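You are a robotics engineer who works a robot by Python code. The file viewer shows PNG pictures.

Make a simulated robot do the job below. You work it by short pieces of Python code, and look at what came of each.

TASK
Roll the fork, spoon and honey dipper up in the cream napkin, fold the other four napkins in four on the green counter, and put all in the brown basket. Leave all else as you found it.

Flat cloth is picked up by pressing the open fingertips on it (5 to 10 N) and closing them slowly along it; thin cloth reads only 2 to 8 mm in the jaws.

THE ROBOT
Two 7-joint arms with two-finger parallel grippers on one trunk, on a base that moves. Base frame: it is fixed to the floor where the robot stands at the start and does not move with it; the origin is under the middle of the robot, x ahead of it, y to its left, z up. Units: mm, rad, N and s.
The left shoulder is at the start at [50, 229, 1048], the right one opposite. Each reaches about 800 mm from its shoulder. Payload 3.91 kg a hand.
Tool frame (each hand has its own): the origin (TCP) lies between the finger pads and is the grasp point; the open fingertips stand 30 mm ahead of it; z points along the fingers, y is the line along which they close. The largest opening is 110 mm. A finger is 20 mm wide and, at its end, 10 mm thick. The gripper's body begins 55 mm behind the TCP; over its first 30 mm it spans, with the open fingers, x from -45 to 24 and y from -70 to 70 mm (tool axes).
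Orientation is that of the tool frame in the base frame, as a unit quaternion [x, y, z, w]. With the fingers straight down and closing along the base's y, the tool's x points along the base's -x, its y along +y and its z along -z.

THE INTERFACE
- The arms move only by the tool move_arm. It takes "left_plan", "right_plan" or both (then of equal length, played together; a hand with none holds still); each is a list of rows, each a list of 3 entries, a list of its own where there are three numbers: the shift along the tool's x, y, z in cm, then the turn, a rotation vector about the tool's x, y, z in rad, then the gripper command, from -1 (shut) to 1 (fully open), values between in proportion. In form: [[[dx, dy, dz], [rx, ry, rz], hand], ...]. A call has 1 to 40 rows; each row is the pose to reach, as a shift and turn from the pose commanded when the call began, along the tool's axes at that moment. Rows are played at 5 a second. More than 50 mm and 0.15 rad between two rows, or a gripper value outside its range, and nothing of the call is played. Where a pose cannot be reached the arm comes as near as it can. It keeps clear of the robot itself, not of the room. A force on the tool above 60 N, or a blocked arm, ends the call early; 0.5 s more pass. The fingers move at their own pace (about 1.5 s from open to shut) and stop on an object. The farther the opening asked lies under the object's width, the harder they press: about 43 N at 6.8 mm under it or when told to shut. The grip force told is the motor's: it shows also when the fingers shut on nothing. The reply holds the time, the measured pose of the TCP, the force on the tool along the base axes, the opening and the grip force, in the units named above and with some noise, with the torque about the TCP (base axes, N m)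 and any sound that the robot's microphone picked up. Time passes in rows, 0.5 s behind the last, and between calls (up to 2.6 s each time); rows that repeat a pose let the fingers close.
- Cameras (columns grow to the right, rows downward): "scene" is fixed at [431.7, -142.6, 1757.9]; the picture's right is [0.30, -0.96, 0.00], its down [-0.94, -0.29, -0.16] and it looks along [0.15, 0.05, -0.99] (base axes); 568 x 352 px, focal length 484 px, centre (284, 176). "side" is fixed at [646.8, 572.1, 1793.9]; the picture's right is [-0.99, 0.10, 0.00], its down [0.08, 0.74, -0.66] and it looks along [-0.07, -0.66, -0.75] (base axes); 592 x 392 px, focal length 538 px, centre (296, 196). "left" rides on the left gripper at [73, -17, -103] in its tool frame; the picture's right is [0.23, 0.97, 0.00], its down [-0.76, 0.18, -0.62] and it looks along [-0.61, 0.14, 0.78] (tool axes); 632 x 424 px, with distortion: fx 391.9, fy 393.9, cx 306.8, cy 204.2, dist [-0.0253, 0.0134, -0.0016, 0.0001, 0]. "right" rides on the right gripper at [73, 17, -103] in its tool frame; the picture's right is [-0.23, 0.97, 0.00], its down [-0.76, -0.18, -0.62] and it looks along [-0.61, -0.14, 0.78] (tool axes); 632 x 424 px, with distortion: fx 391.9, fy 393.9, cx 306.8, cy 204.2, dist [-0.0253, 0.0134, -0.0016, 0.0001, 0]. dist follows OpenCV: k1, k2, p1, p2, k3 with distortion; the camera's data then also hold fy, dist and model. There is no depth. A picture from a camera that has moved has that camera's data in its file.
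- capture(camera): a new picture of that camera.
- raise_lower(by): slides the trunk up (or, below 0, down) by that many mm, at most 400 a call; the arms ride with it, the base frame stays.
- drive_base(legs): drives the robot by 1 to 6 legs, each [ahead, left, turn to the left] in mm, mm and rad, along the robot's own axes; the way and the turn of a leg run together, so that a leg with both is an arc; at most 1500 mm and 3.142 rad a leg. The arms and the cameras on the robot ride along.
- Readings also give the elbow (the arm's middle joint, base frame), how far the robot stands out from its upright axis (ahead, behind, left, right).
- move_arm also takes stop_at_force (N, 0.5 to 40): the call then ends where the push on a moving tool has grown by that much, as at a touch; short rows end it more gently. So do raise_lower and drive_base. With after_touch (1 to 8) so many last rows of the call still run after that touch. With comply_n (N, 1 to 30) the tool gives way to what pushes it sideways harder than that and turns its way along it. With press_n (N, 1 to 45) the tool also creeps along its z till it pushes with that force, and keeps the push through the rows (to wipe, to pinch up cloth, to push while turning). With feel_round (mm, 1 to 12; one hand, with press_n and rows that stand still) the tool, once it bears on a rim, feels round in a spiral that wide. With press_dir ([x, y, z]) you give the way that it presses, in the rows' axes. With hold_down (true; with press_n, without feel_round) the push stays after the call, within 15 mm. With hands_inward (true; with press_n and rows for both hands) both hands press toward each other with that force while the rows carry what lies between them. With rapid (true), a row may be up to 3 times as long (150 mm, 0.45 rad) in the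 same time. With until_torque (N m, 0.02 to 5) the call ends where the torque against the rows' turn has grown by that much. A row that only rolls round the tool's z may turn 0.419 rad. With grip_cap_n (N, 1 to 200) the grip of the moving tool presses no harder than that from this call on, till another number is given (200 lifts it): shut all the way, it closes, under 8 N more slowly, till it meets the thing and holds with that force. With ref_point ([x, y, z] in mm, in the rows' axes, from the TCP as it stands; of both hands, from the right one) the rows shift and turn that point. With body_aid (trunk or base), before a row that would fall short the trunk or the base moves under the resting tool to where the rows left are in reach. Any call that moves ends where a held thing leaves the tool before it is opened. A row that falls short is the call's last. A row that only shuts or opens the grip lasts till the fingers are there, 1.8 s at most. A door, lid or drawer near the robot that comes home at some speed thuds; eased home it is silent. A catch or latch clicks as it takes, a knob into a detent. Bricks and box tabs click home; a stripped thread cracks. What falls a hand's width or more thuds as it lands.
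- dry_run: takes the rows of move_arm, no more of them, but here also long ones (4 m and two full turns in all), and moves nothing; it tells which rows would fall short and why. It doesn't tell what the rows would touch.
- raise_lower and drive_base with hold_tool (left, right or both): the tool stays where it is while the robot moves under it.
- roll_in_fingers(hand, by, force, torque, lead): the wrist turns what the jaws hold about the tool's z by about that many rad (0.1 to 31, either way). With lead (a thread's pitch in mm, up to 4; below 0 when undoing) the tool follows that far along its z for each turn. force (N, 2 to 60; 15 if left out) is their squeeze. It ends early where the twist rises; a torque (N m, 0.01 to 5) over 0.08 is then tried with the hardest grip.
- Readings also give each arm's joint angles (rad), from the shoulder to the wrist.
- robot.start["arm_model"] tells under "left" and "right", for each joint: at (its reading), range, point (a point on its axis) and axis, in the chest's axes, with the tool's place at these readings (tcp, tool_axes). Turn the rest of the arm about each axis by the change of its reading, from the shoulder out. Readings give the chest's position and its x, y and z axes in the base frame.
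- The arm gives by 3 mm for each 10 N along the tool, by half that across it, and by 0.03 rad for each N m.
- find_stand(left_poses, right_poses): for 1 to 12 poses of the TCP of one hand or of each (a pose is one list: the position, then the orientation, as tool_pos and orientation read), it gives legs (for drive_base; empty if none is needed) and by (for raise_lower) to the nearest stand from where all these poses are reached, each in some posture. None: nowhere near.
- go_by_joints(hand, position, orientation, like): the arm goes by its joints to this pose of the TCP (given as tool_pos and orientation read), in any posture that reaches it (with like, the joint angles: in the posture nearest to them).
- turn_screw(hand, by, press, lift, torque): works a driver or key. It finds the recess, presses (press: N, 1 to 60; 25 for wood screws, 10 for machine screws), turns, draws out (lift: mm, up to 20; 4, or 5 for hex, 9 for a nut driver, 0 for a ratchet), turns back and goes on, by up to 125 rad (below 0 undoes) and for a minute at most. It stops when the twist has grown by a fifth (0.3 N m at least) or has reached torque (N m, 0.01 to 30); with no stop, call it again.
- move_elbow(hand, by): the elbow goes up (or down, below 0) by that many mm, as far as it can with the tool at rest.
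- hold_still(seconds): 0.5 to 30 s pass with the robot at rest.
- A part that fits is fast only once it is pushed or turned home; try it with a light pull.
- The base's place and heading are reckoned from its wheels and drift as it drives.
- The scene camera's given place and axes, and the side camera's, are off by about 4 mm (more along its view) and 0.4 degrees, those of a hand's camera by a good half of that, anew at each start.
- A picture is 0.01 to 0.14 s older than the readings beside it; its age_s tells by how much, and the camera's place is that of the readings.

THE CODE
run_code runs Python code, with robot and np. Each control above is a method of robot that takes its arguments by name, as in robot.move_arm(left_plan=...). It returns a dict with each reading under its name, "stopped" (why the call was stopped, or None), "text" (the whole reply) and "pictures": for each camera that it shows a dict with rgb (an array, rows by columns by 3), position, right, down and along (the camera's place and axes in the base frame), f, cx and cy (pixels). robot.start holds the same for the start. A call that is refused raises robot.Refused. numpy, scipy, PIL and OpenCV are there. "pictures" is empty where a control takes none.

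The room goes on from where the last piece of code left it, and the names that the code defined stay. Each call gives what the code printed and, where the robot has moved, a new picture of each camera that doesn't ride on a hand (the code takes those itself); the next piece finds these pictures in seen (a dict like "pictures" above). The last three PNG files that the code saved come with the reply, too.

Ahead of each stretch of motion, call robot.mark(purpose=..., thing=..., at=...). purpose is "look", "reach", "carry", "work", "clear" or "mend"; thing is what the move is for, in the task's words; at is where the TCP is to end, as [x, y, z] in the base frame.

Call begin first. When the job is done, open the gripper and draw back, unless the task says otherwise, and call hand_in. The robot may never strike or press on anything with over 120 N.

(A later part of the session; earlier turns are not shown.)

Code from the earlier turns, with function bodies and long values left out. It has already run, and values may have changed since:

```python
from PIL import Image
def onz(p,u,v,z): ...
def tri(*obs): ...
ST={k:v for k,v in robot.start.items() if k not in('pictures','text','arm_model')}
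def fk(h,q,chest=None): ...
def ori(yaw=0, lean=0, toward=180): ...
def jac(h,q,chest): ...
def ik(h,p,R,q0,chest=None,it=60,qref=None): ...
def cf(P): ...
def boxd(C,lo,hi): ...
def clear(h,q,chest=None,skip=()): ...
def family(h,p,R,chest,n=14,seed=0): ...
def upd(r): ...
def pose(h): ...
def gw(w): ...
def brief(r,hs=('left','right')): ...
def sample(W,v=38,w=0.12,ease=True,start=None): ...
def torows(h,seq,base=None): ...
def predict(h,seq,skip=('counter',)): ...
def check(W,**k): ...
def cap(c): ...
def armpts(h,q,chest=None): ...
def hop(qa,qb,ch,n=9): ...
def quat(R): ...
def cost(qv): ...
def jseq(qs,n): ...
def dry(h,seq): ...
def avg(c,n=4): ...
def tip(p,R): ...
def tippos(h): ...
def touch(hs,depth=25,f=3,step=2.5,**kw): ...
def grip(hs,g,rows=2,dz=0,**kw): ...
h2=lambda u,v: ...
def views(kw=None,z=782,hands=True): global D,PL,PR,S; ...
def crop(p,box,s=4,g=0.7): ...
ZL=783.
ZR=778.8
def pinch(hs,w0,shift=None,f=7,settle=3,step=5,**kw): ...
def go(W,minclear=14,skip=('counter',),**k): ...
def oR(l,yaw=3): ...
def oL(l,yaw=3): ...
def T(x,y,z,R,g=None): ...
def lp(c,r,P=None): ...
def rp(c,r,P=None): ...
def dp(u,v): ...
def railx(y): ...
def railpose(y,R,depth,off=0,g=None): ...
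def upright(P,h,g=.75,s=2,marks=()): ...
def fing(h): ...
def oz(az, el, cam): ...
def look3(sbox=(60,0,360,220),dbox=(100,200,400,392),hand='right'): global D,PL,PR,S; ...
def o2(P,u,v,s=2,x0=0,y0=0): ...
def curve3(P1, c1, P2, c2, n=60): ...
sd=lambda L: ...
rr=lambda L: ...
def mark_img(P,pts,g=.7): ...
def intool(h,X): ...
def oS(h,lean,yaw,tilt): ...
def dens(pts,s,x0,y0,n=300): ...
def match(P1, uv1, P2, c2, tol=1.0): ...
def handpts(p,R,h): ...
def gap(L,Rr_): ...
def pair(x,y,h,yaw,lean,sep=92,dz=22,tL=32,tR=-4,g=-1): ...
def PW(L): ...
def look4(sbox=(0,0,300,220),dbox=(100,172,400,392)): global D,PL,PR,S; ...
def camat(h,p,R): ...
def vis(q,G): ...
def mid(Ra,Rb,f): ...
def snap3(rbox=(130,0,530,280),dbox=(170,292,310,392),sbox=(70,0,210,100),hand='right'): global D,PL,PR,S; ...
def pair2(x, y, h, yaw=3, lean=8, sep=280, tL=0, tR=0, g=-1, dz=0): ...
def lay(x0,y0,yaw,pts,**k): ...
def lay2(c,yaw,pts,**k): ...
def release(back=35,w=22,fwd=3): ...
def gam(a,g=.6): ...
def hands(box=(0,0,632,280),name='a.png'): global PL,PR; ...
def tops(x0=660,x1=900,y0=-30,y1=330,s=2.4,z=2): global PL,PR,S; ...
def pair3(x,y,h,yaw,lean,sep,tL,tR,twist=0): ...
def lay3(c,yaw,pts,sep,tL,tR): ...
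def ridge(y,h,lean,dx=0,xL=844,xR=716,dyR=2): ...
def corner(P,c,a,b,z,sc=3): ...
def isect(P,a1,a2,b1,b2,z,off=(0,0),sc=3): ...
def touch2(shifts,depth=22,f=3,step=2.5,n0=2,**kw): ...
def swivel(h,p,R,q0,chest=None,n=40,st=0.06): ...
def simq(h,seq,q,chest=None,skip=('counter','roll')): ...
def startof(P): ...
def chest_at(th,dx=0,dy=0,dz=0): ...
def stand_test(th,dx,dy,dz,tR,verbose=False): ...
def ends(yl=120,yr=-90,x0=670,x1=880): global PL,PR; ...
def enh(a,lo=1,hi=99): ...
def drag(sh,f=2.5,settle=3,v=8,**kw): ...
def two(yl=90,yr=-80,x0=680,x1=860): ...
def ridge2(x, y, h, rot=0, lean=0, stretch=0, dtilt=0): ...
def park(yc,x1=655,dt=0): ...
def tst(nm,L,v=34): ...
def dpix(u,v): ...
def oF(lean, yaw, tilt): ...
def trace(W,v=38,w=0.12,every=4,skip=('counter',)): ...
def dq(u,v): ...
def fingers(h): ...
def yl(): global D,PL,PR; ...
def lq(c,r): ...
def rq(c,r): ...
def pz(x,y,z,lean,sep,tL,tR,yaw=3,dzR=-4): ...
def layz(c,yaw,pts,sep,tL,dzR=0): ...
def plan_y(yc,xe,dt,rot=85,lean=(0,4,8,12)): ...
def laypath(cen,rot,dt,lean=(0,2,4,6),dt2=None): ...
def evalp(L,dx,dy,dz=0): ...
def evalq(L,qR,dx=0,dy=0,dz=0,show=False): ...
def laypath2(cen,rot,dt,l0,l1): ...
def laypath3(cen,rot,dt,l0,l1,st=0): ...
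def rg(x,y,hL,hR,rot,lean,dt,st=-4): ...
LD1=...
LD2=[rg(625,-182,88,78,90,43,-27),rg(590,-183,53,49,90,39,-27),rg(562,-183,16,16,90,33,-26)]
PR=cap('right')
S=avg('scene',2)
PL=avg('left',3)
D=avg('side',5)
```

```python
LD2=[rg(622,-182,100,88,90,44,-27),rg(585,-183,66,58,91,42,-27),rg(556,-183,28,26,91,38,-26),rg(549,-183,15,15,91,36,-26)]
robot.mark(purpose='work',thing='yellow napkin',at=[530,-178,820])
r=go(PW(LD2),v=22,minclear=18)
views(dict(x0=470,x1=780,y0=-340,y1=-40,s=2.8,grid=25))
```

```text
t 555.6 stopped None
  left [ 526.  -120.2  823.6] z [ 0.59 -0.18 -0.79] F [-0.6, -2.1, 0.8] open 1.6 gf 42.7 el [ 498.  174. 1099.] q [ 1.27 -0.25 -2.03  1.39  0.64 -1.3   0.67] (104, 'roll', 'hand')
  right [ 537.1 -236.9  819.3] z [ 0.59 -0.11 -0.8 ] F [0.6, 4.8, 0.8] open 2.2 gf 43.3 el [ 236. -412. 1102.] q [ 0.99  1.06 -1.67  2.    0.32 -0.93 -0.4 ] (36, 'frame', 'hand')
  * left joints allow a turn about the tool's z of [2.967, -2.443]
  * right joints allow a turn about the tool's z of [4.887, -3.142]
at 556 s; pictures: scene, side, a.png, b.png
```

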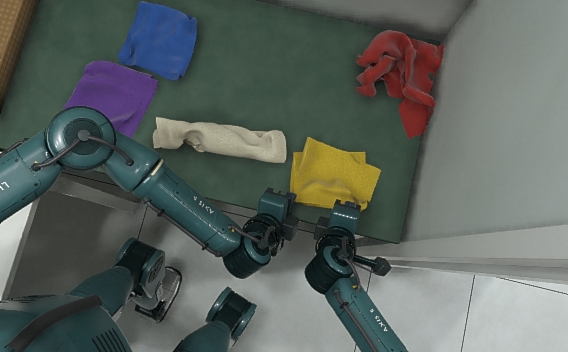

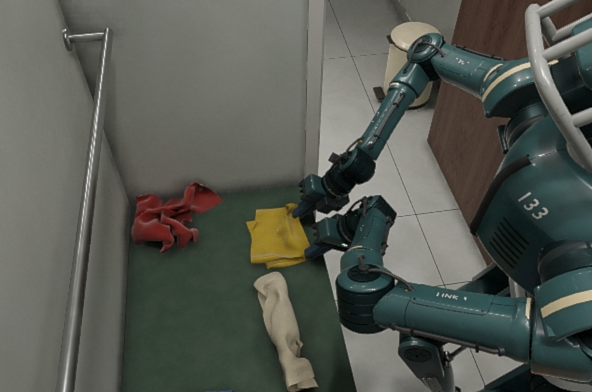

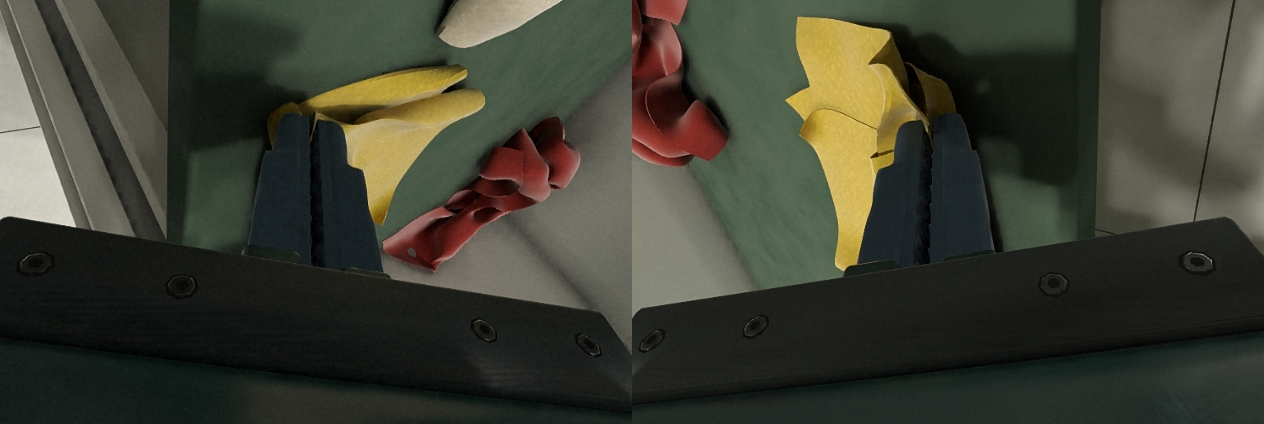

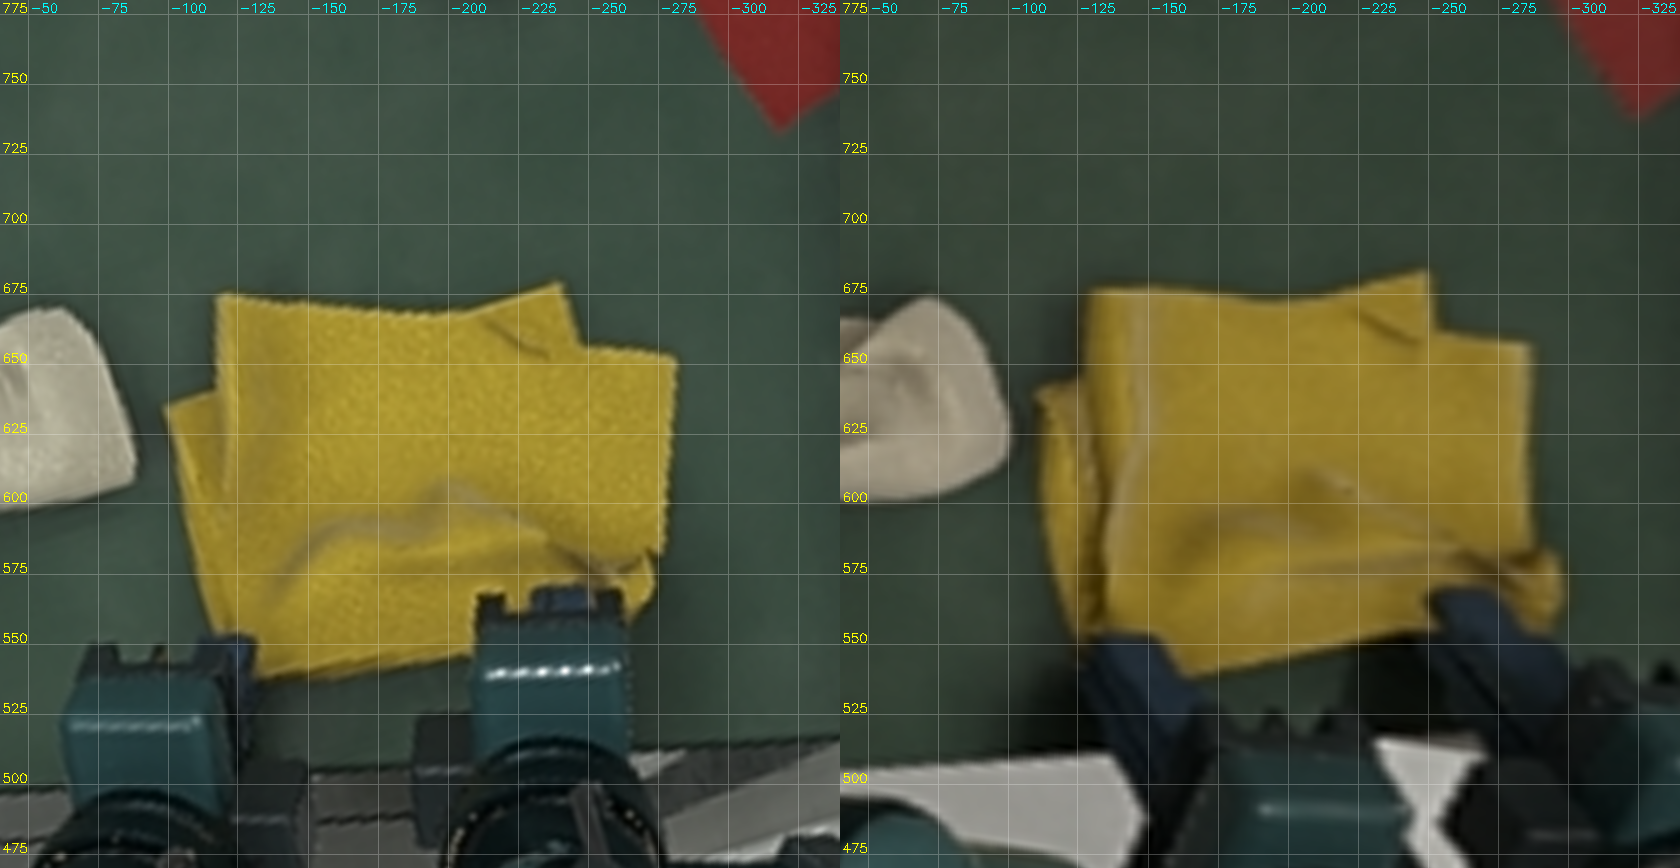

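```python
tops(500,720,-310,-80,3.6,z=4)
Image.fromarray(np.concatenate([crop(PR,(130,0,400,280),4,.55),crop(PL,(240,0,510,280),4,.55)],1)).save('c.png')
```

```text
at 556 s; pictures: a.png, b.png
```

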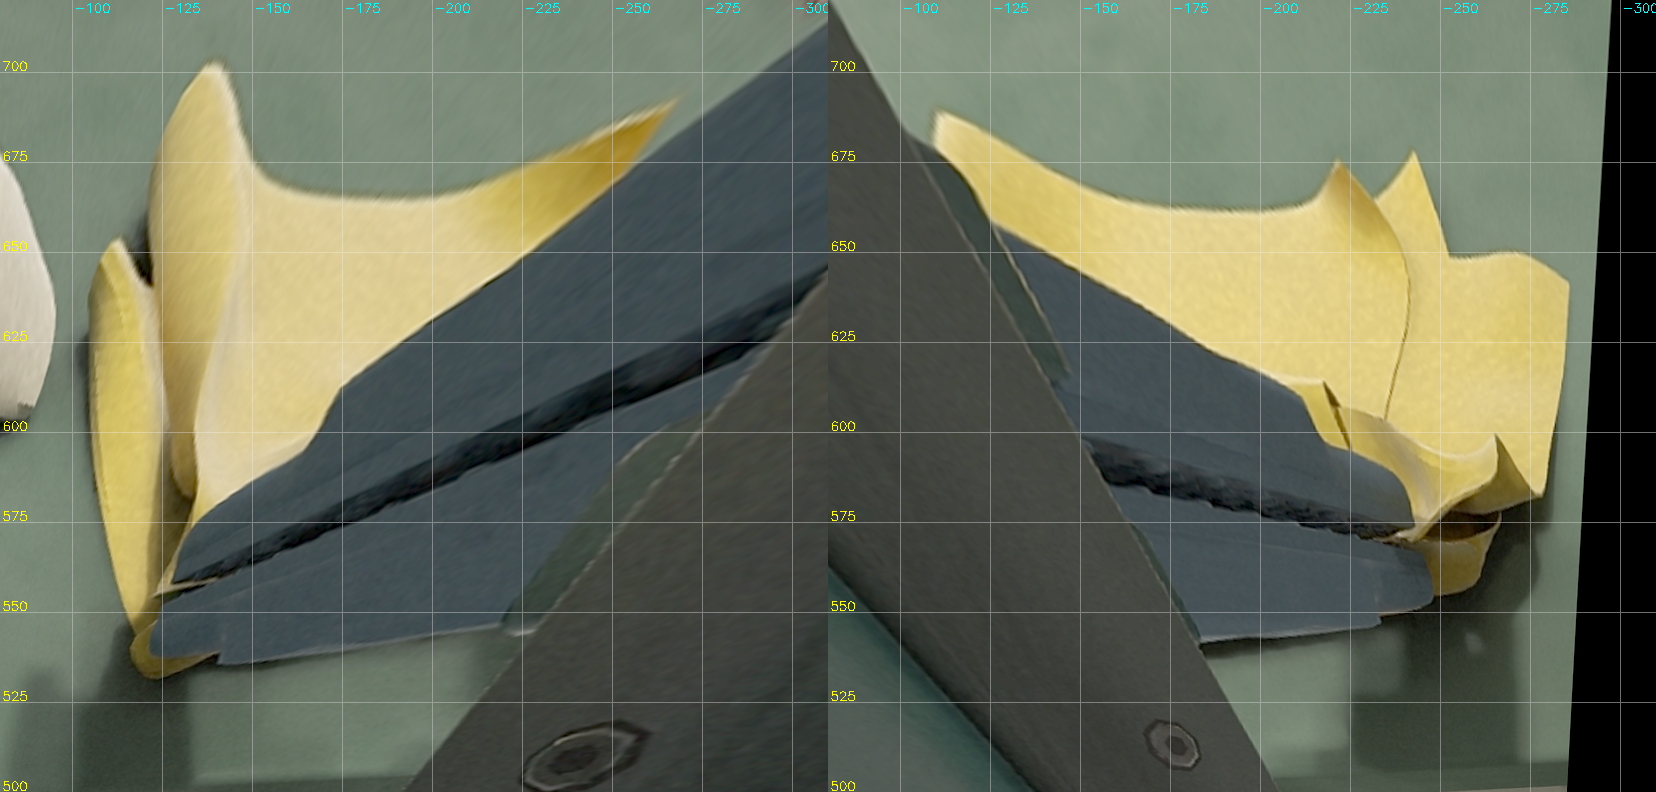

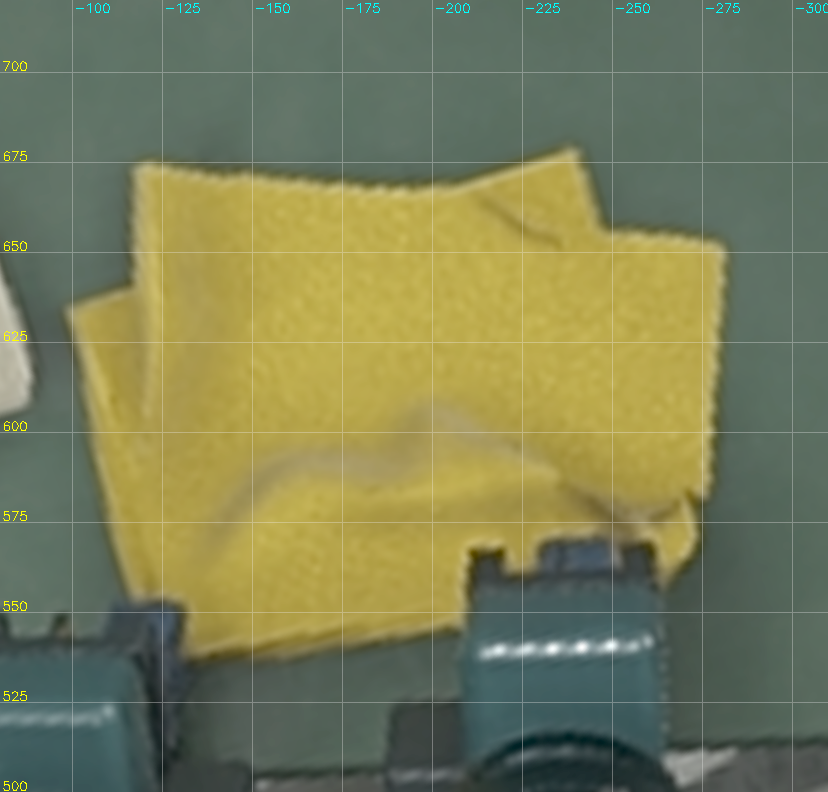

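```python
robot.mark(purpose='clear',thing='yellow napkin',at=[510,-178,865])
W={}
for h in ('left','right'):
    p,R=pose(h);t=tippos(h);R2=mid(R,ridge2(549,-183,15,91,15,-4,-26)[0 if h=='left' else 1][1],1.0)
    W[h]=[(p+[-3,0,5],R,gw(22)),T(t[0]-16,t[1],t[2]+26,mid(R,R2,.4),gw(28)),T(t[0]-12,t[1],t[2]+52,R2,gw(30))]
r=go(W,v=[8,18,25],minclear=18)
tops(500,720,-310,-80,3.6,z=4)
Image.fromarray(np.concatenate([crop(PR,(130,0,450,280),3,.55),crop(PL,(200,0,520,280),3,.55)],1)).save('c.png')
```

```text
t 557.3 stopped None
  left [ 523.3 -118.3  879.4] z [ 0.27 -0.21 -0.94] F [-1.0, 0.4, 0.2] open 30.4 gf 0.1 el [ 523.  210. 1124.] q [ 1.35 -0.11 -1.78  1.46  1.03 -1.23  0.42] (134, 'roll', 'hand')
  right [ 535.5 -235.7  875.6] z [ 0.26 -0.15 -0.95] F [0.5, 0.7, 0.1] open 30.1 gf 0.0 el [ 276. -407. 1139.] q [ 1.27  0.99 -1.68  1.97  0.97 -1.26 -0.75] (39, 'frame', 'hand')
  * left joints allow a turn about the tool's z of [2.967, -2.443]
  * right joints allow a turn about the tool's z of [4.887, -2.443]
at 557 s; pictures: scene, side, a.png, b.png, c.png
```

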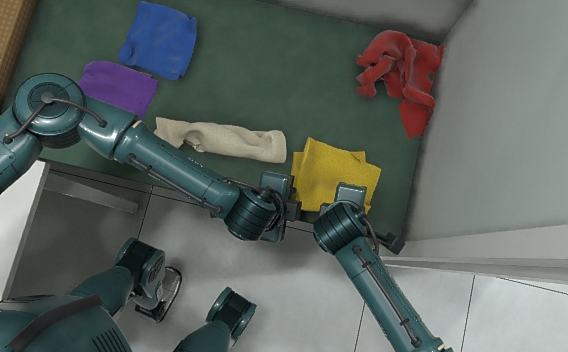

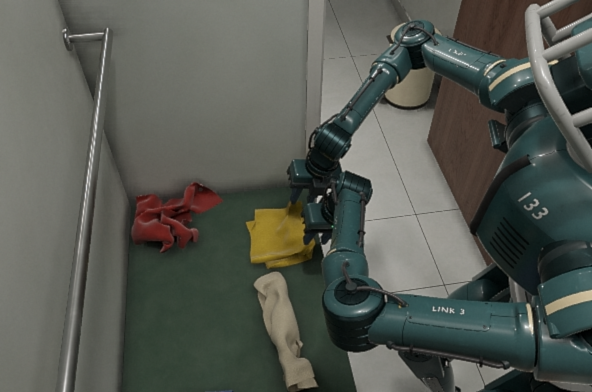

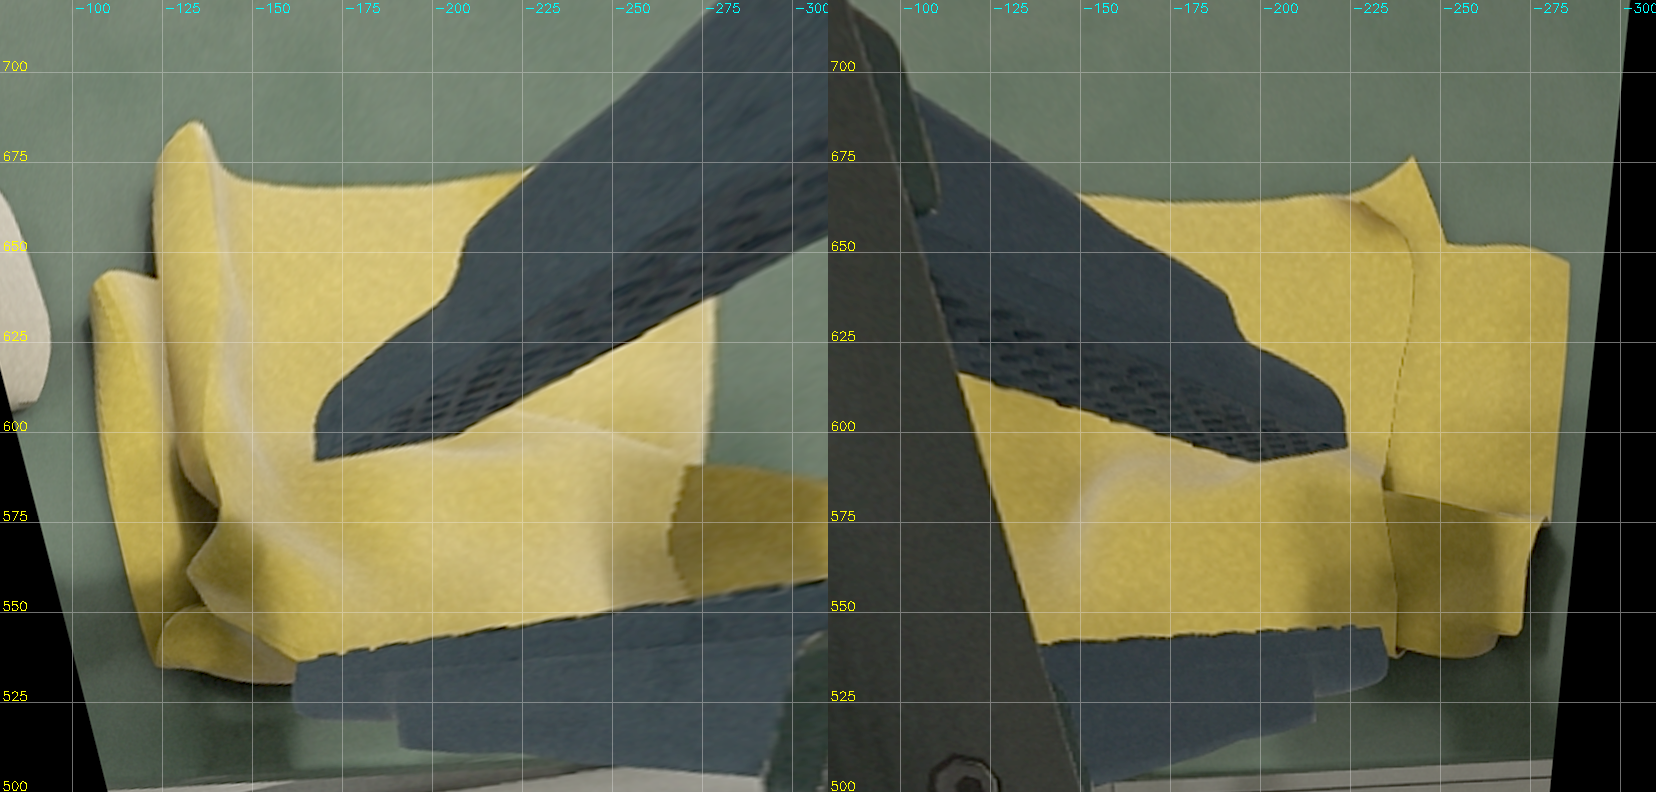

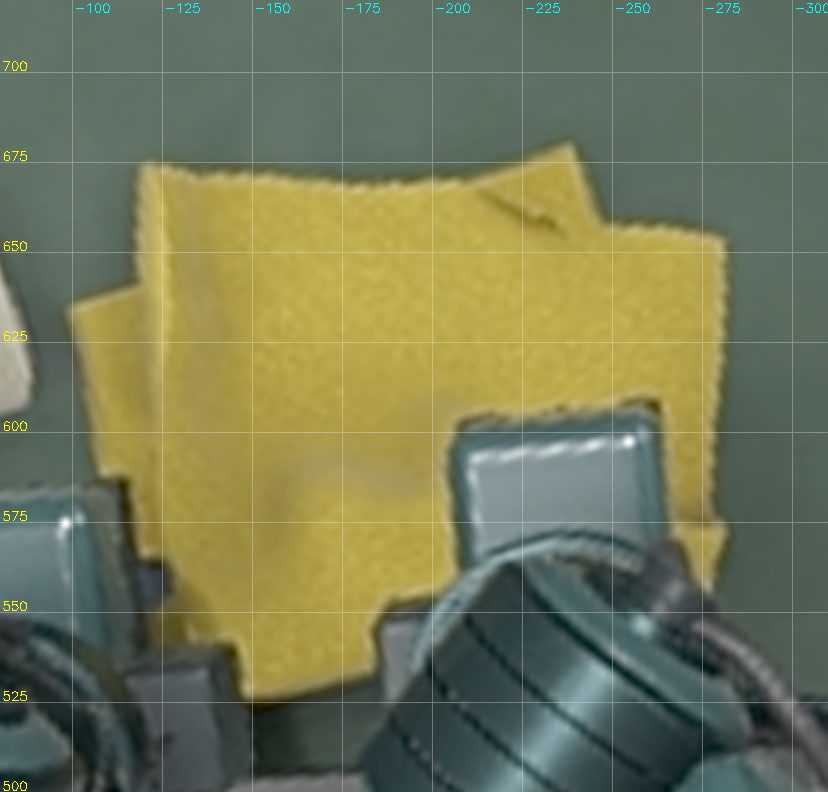

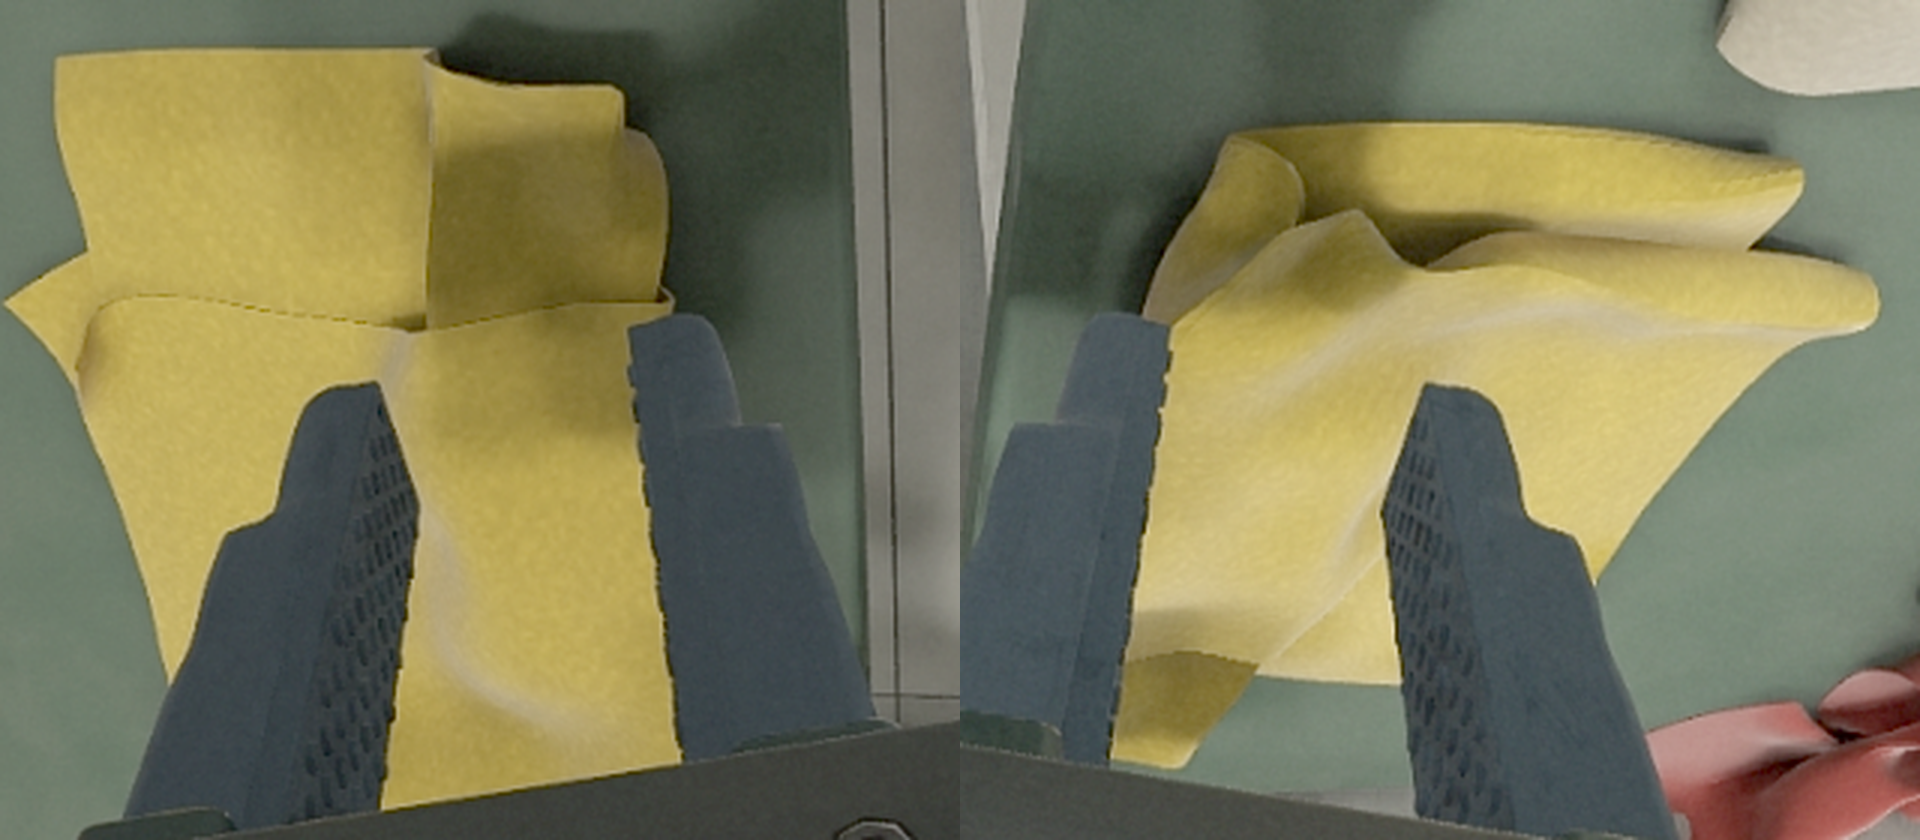

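```python
S=avg('scene',8);D=avg('side',8);PL=avg('left',3);PR=avg('right',3)
Image.fromarray(np.concatenate([crop(S,(345,20,455,145),8,.6),crop(D,(122,150,232,275),8,.6)],1)).save('a.png')
Image.fromarray(np.concatenate([gam(PL['rgb']),gam(PR['rgb'])],1)).save('b.png')
S0,D0,PL0,PR0=S,D,PL,PR
```

```text
at 557 s; pictures: a.png, b.png
```

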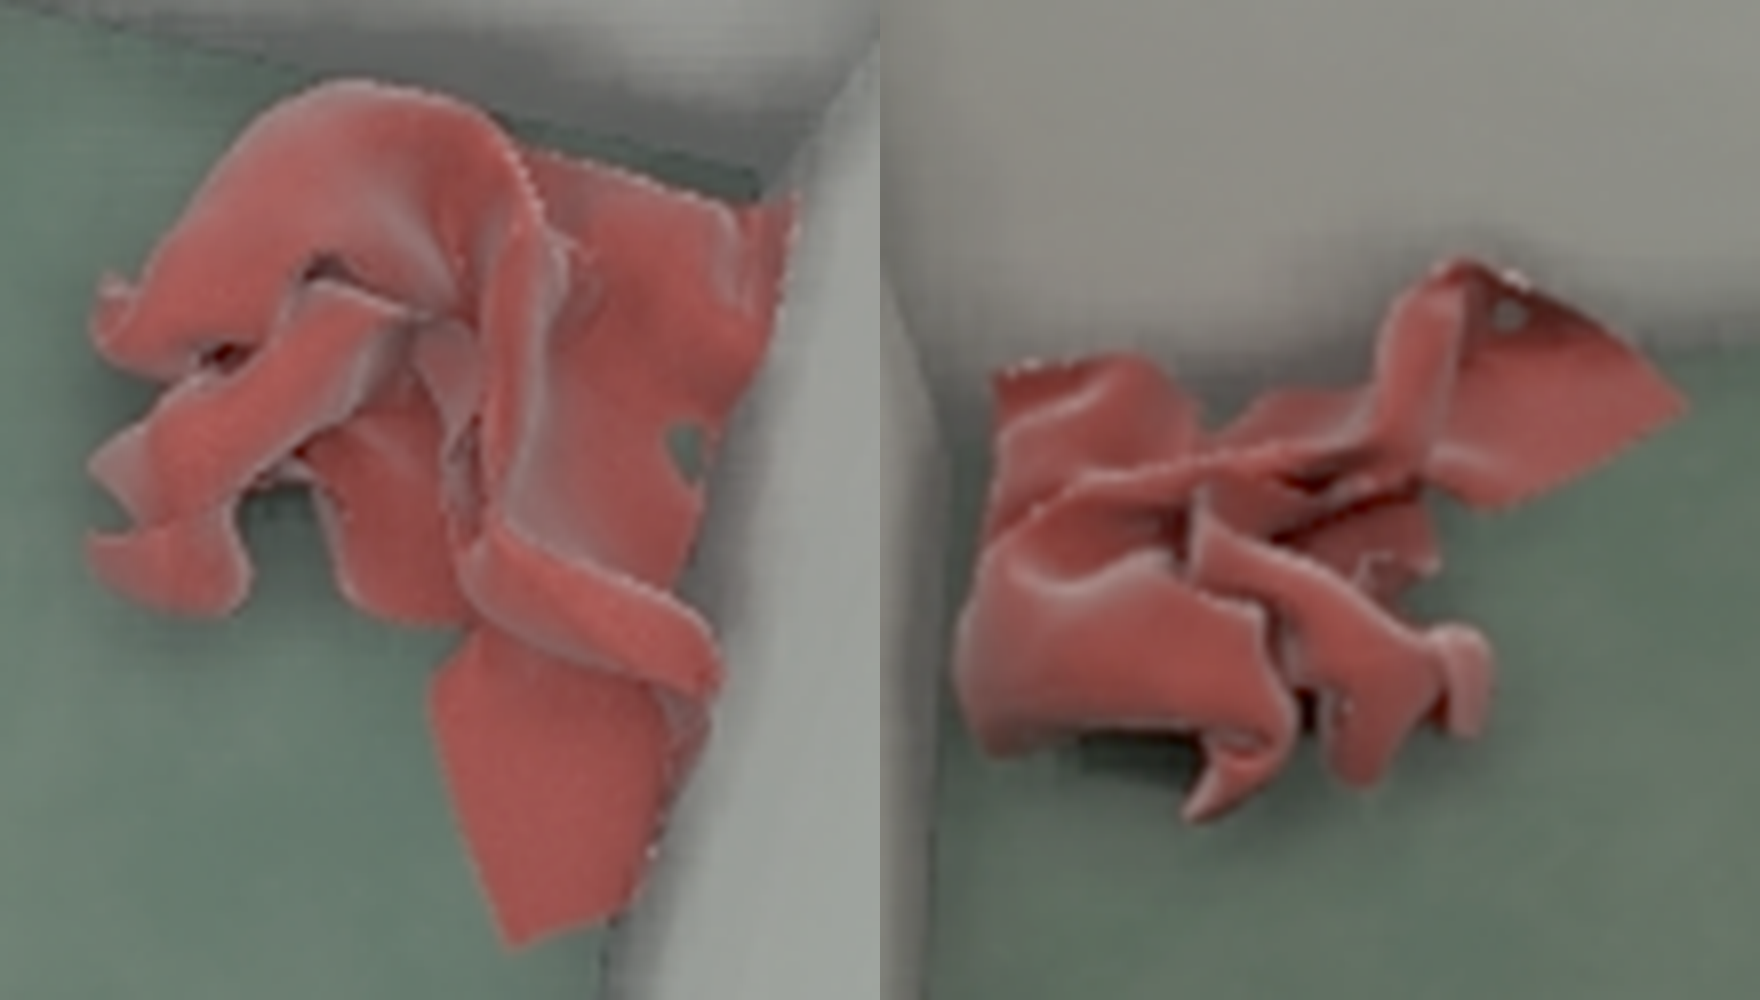

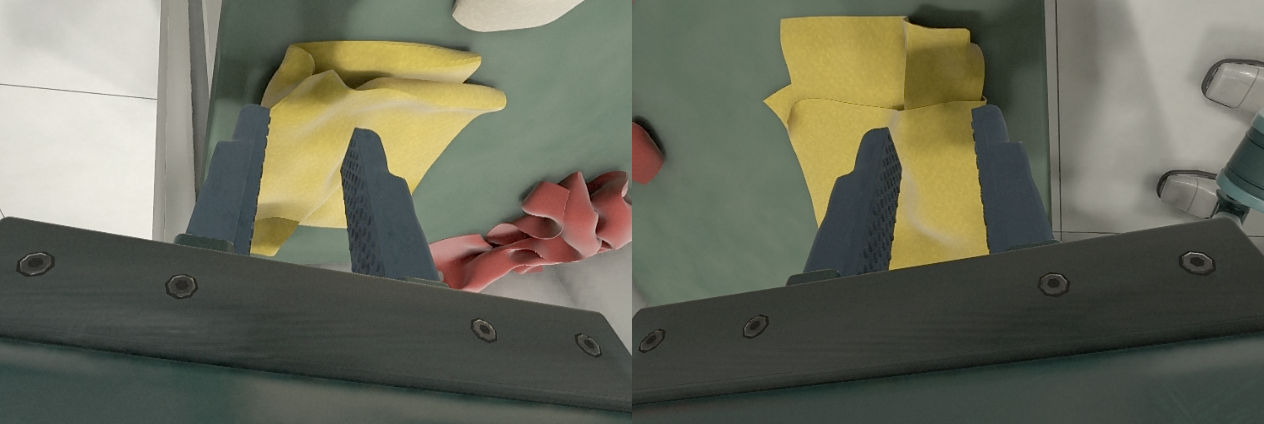

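```python
Rr=oS('right',14,0,-20);Rl=oS('left',25,-15,18)
W={'right':[T(620,-205,ZR+100,mid(pose('right')[1],Rr,.5),gw(30)),T(700,-160,ZR+105,Rr,gw(30))],
   'left':[T(600,-55,ZL+105,mid(pose('left')[1],Rl,.5),gw(30)),T(665,10,ZL+105,Rl,gw(30))]}
trace(W,every=3)
ch=chest_at(-0.197,63,-2)
S_=sample(W)
for h in S_:
    q,_=simq(h,S_[h],np.array(ST[h+'_joint angles']));print(h,clear(h,q,ch,skip=('counter',)))
```

```text
right 2 0 [ 1.35  0.75 -1.64  1.77  1.02 -1.41 -0.7 ] [ 342. -367. 1141.] (50, 'frame', 'fore')
    right 5 0 [ 1.38  0.4  -1.64  1.35  1.02 -1.48 -0.71] [ 413. -286. 1139.] (45, 'frame', 'upper')
    right 6 0 [ 1.39  0.35 -1.64  1.28  1.02 -1.48 -0.72] [ 421. -271. 1139.] (51, 'frame', 'upper')
  worst (44, 'frame', 'upper', 4)
    left 2 0 [ 1.45  0.16 -1.78  1.65  1.04 -1.13  0.19] [ 548.  290. 1152.] (149, 'roll', 'hand')
    left 5 0 [ 1.47  0.43 -1.81  1.69  1.08 -0.89 -0.21] [ 546.  373. 1161.] (116, 'roll', 'hand')
    left 6 0 [ 1.47  0.46 -1.82  1.69  1.1  -0.86 -0.28] [ 544.  382. 1162.] (113, 'roll', 'hand')
  worst (113, 'roll', 'hand', 6)
every row is in reach
gap 33.9
right (29, 'frame', 'upper')
left (113, 'roll', 'hand')
at 557 s; pictures: scene, side
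```

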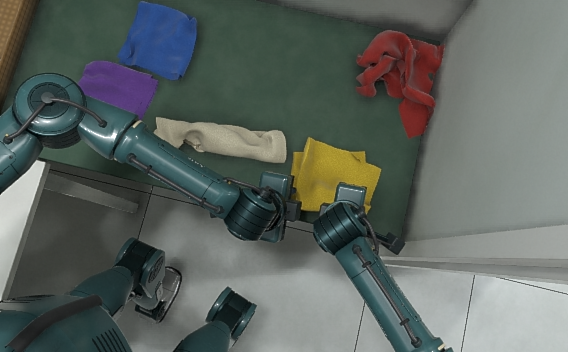

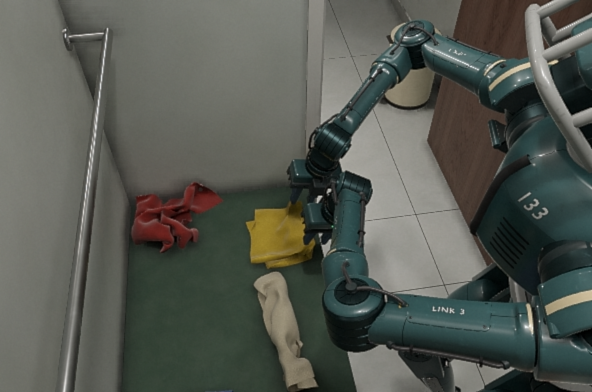

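```python
robot.mark(purpose='reach',thing='red napkin',at=[758,-150,910])
r=go(W,minclear=20)
PL1=avg('left',2);PR1=avg('right',2)
r=upd(robot.drive_base(legs=[[62,12,0]]));brief(r,['left','right']);print(ST['robot x, y, heading'],ST['chest position'])
PL2=avg('left',3);PR2=avg('right',3)
Image.fromarray(np.concatenate([np.concatenate([gam(PL1['rgb']),gam(PR1['rgb'])],1),np.concatenate([gam(PL2['rgb']),gam(PR2['rgb'])],1)],0)).save('a.png')
```

```text
t 559.2 stopped None
  right [ 693.2 -149.1  911.3] z [ 0.23 -0.34 -0.91] F [0.5, 0.5, -0.3] open 30.1 gf 0.0 el [ 421. -271. 1139.] q [ 1.39  0.35 -1.64  1.28  1.03 -1.48 -0.73] (51, 'frame', 'upper')
  left [656.1  22.4 913.6] z [ 0.3  -0.4  -0.86] F [-1.2, 0.9, 0.5] open 30.4 gf 0.1 el [ 544.  382. 1161.] q [ 1.47  0.46 -1.81  1.68  1.1  -0.87 -0.29] (113, 'roll', 'hand')
  * left joints allow a turn about the tool's z of [3.142, -4.189]
  * right joints allow a turn about the tool's z of [4.712, -2.269]
t 560.4 stopped None
  left [716.9  21.8 913.1] z [ 0.3  -0.4  -0.87] F [-1.1, 0.8, 0.4] open 30.4 gf 0.0 el [ 605.  382. 1161.] q [ 1.47  0.46 -1.81  1.68  1.1  -0.87 -0.28] (113, 'roll', 'hand')
  right [ 754.1 -149.8  910.5] z [ 0.23 -0.34 -0.91] F [0.9, 0.5, -0.4] open 30.1 gf 0.2 el [ 481. -272. 1139.] q [ 1.39  0.35 -1.64  1.28  1.02 -1.48 -0.73] (30, 'frame', 'upper')
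[208.1, 102.1, -0.201] [208.3, 106.2, 1194.7]
at 560 s; pictures: scene, side, a.png
```

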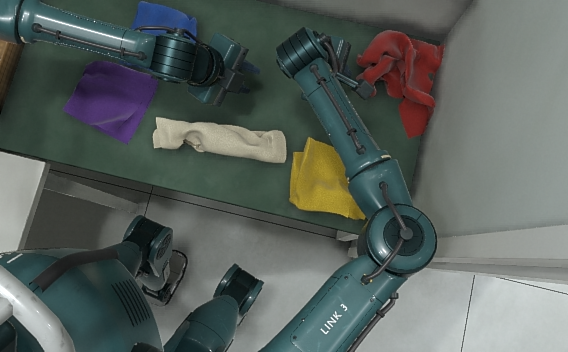

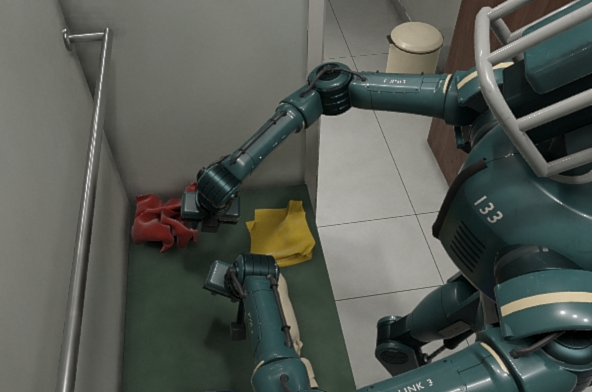

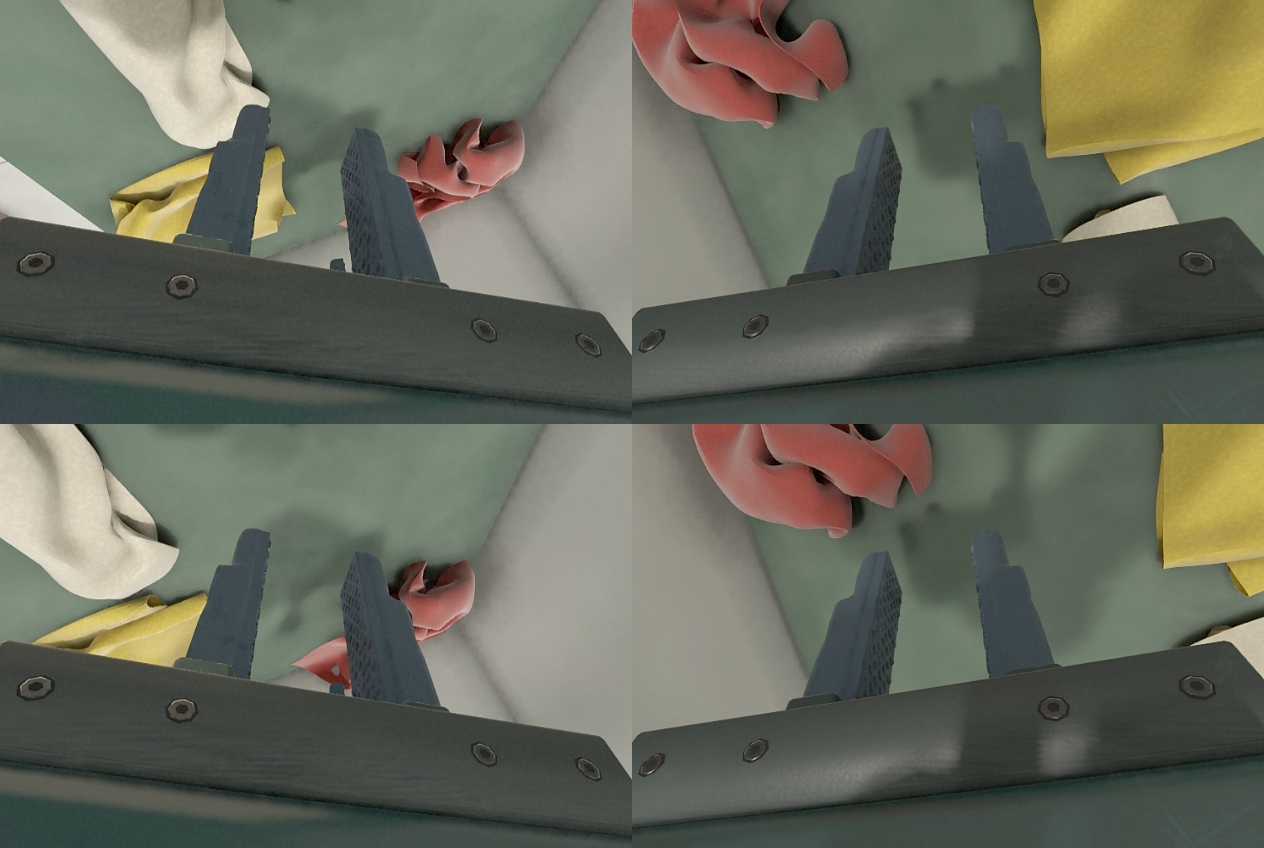

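```python
Image.fromarray(np.concatenate([crop(PR1,(0,0,250,150),6,.55),crop(PR2,(70,0,320,150),6,.55)],0)).save('a.png')
Image.fromarray(np.concatenate([crop(PL1,(385,105,535,225),7,.5),crop(PL0,(490,160,632,280),7,.5)],1)).save('b.png')
```

```text
at 560 s; pictures: a.png
```

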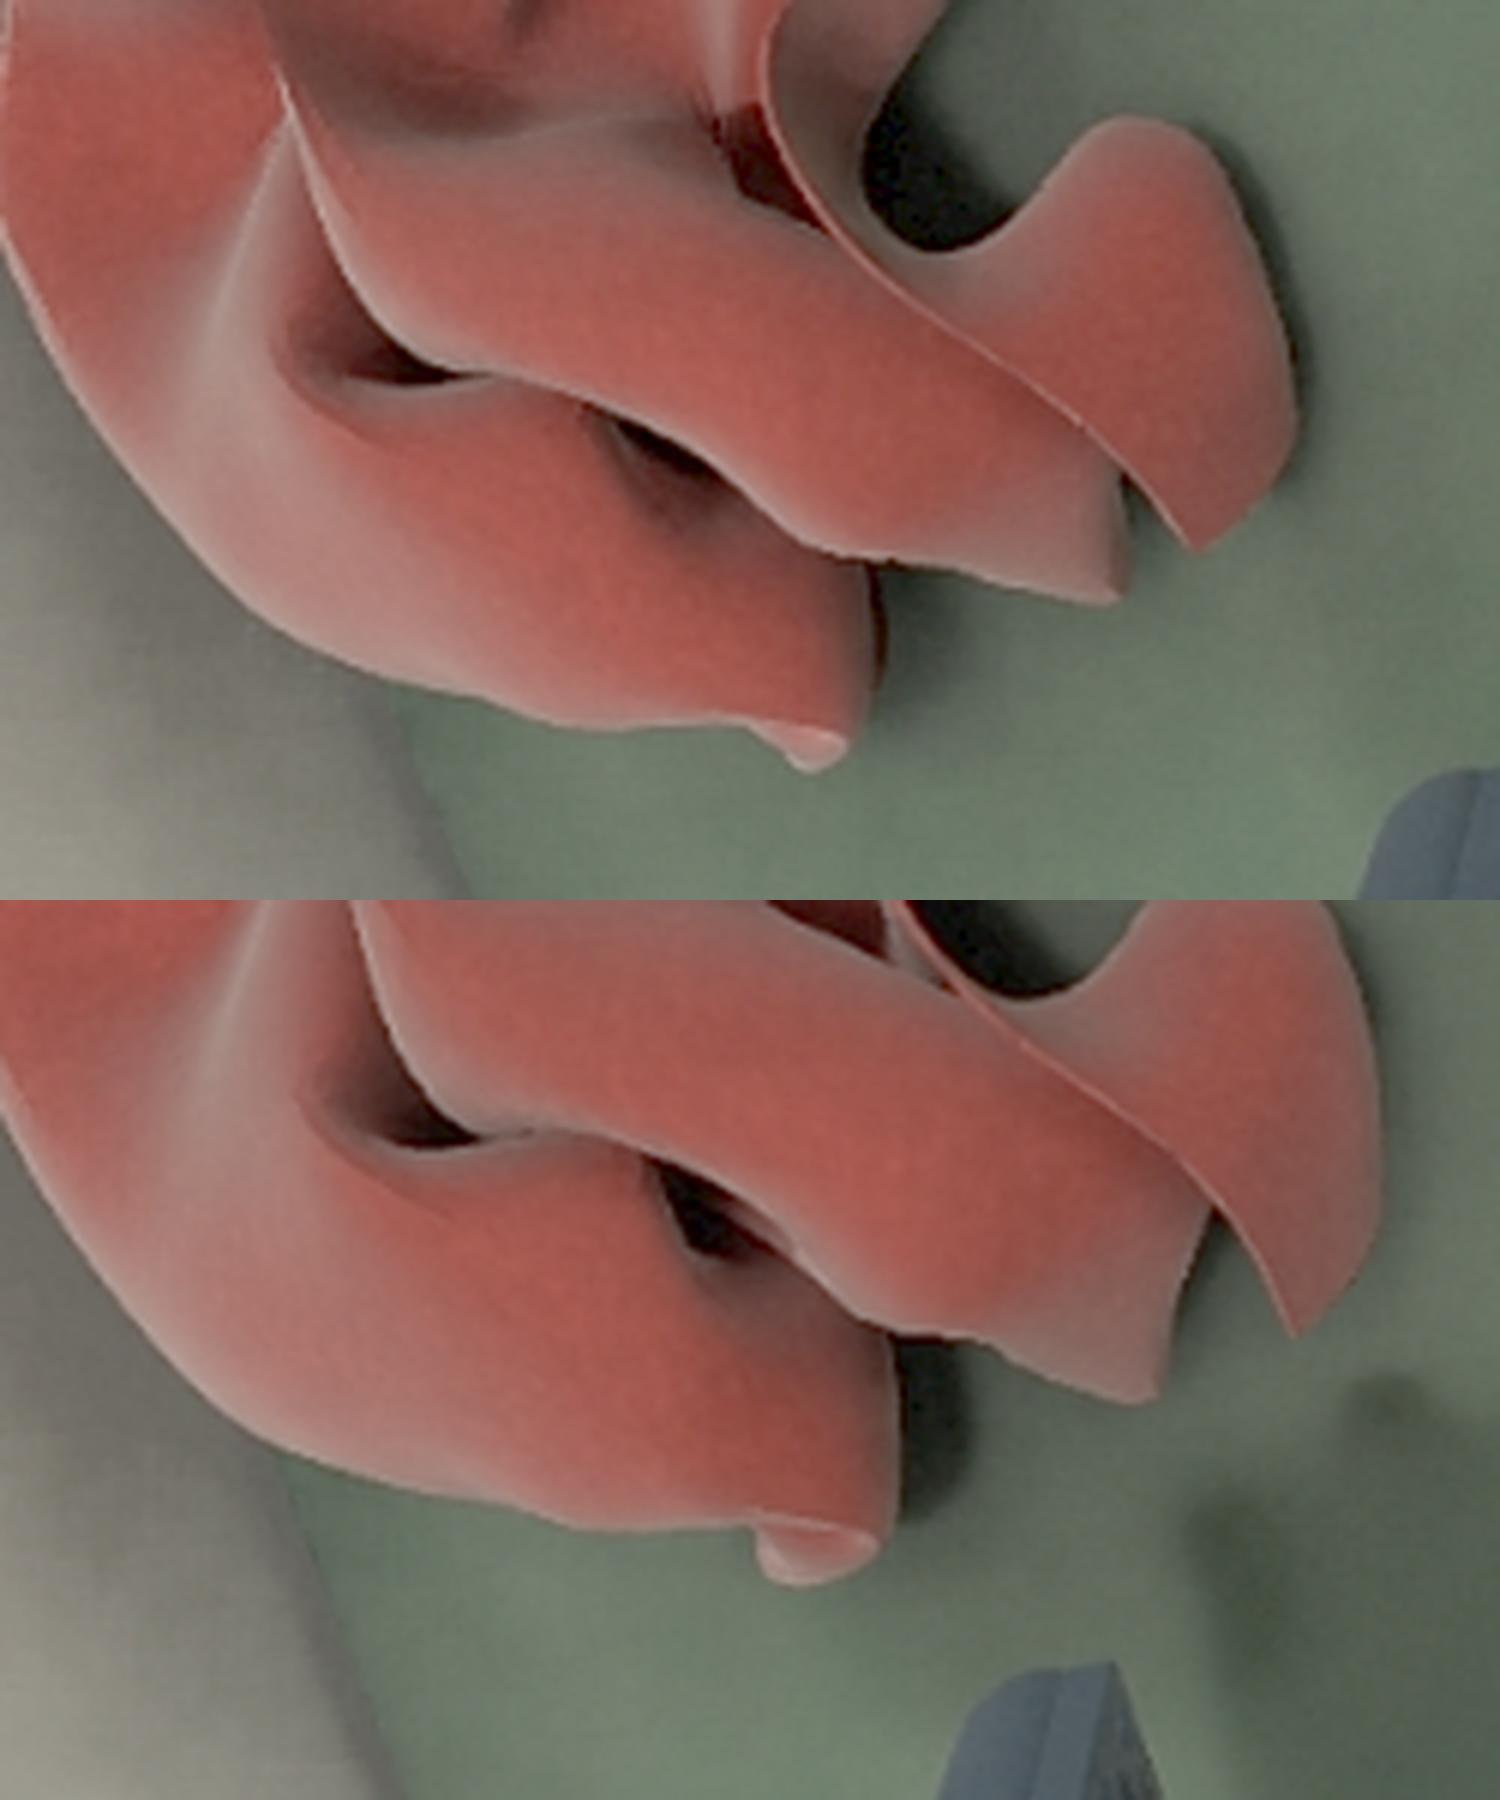

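View b.png

```text
The path b.png is not an absolute path, it should start with `/`. Maybe you meant /b.png?
```

```python
Image.fromarray(np.concatenate([crop(PL1,(385,105,535,225),7,.5),crop(PL0,(490,160,632,280),7,.5)],1)).save('d.png')
Image.fromarray(crop(PL2,(380,120,490,230),8,.5)).save('e.png')
```

```text
at 560 s; pictures: e.png
```

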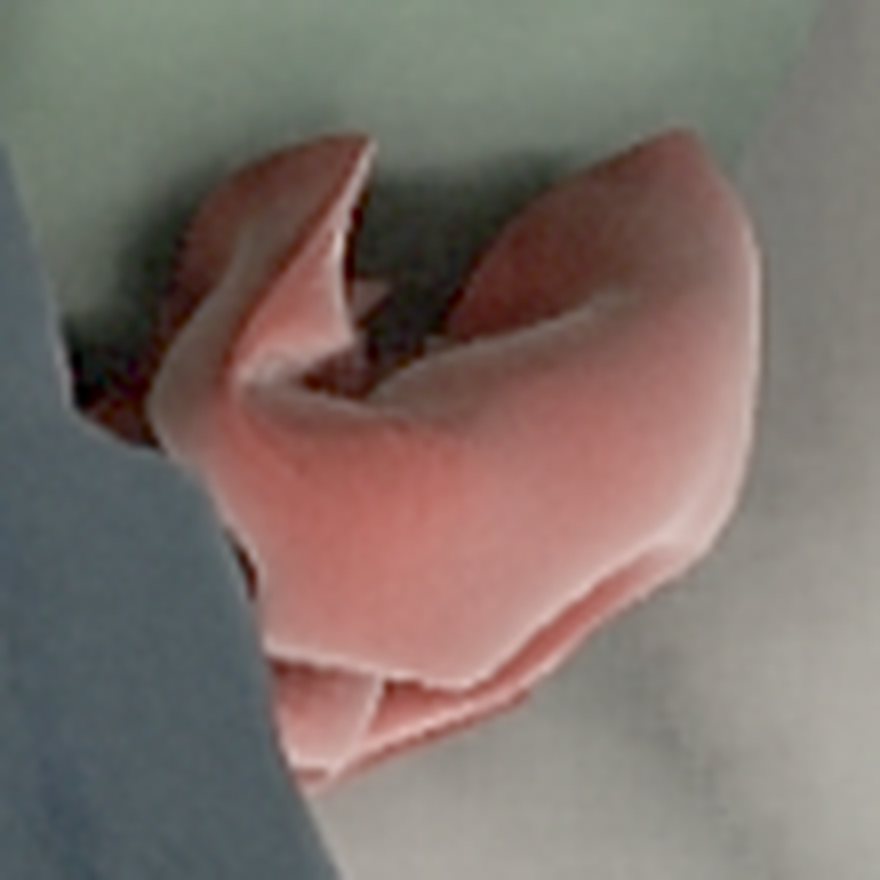

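```python
Image.fromarray(np.concatenate([crop(PL1,(385,105,535,225),6,.5),crop(PL0,(490,160,632,280),6,.5)],1)).save('b.png')
Bq=[(PR1,1195/6,550/6),(PR2,70+1297/6,(1337-900)/6),(S0,345+90/8,20+540/8)]
print('B',tri(*Bq),tri(*Bq[:2]))
print('C',tri((PR1,810/6,755/6),(PR2,70+815/6,660/6),(S0,345+110/8,20+285/8)))
```

```text
B (array([ 800.3, -187. ,  792.4]), [1.0, 2.1, 2.4]) (array([ 795. , -187.7,  801. ]), [0.1, 0.1])
C (array([ 879.9, -173.9,  768.8]), [2.3, 4.2, 2.7])
at 560 s; pictures: b.png
```

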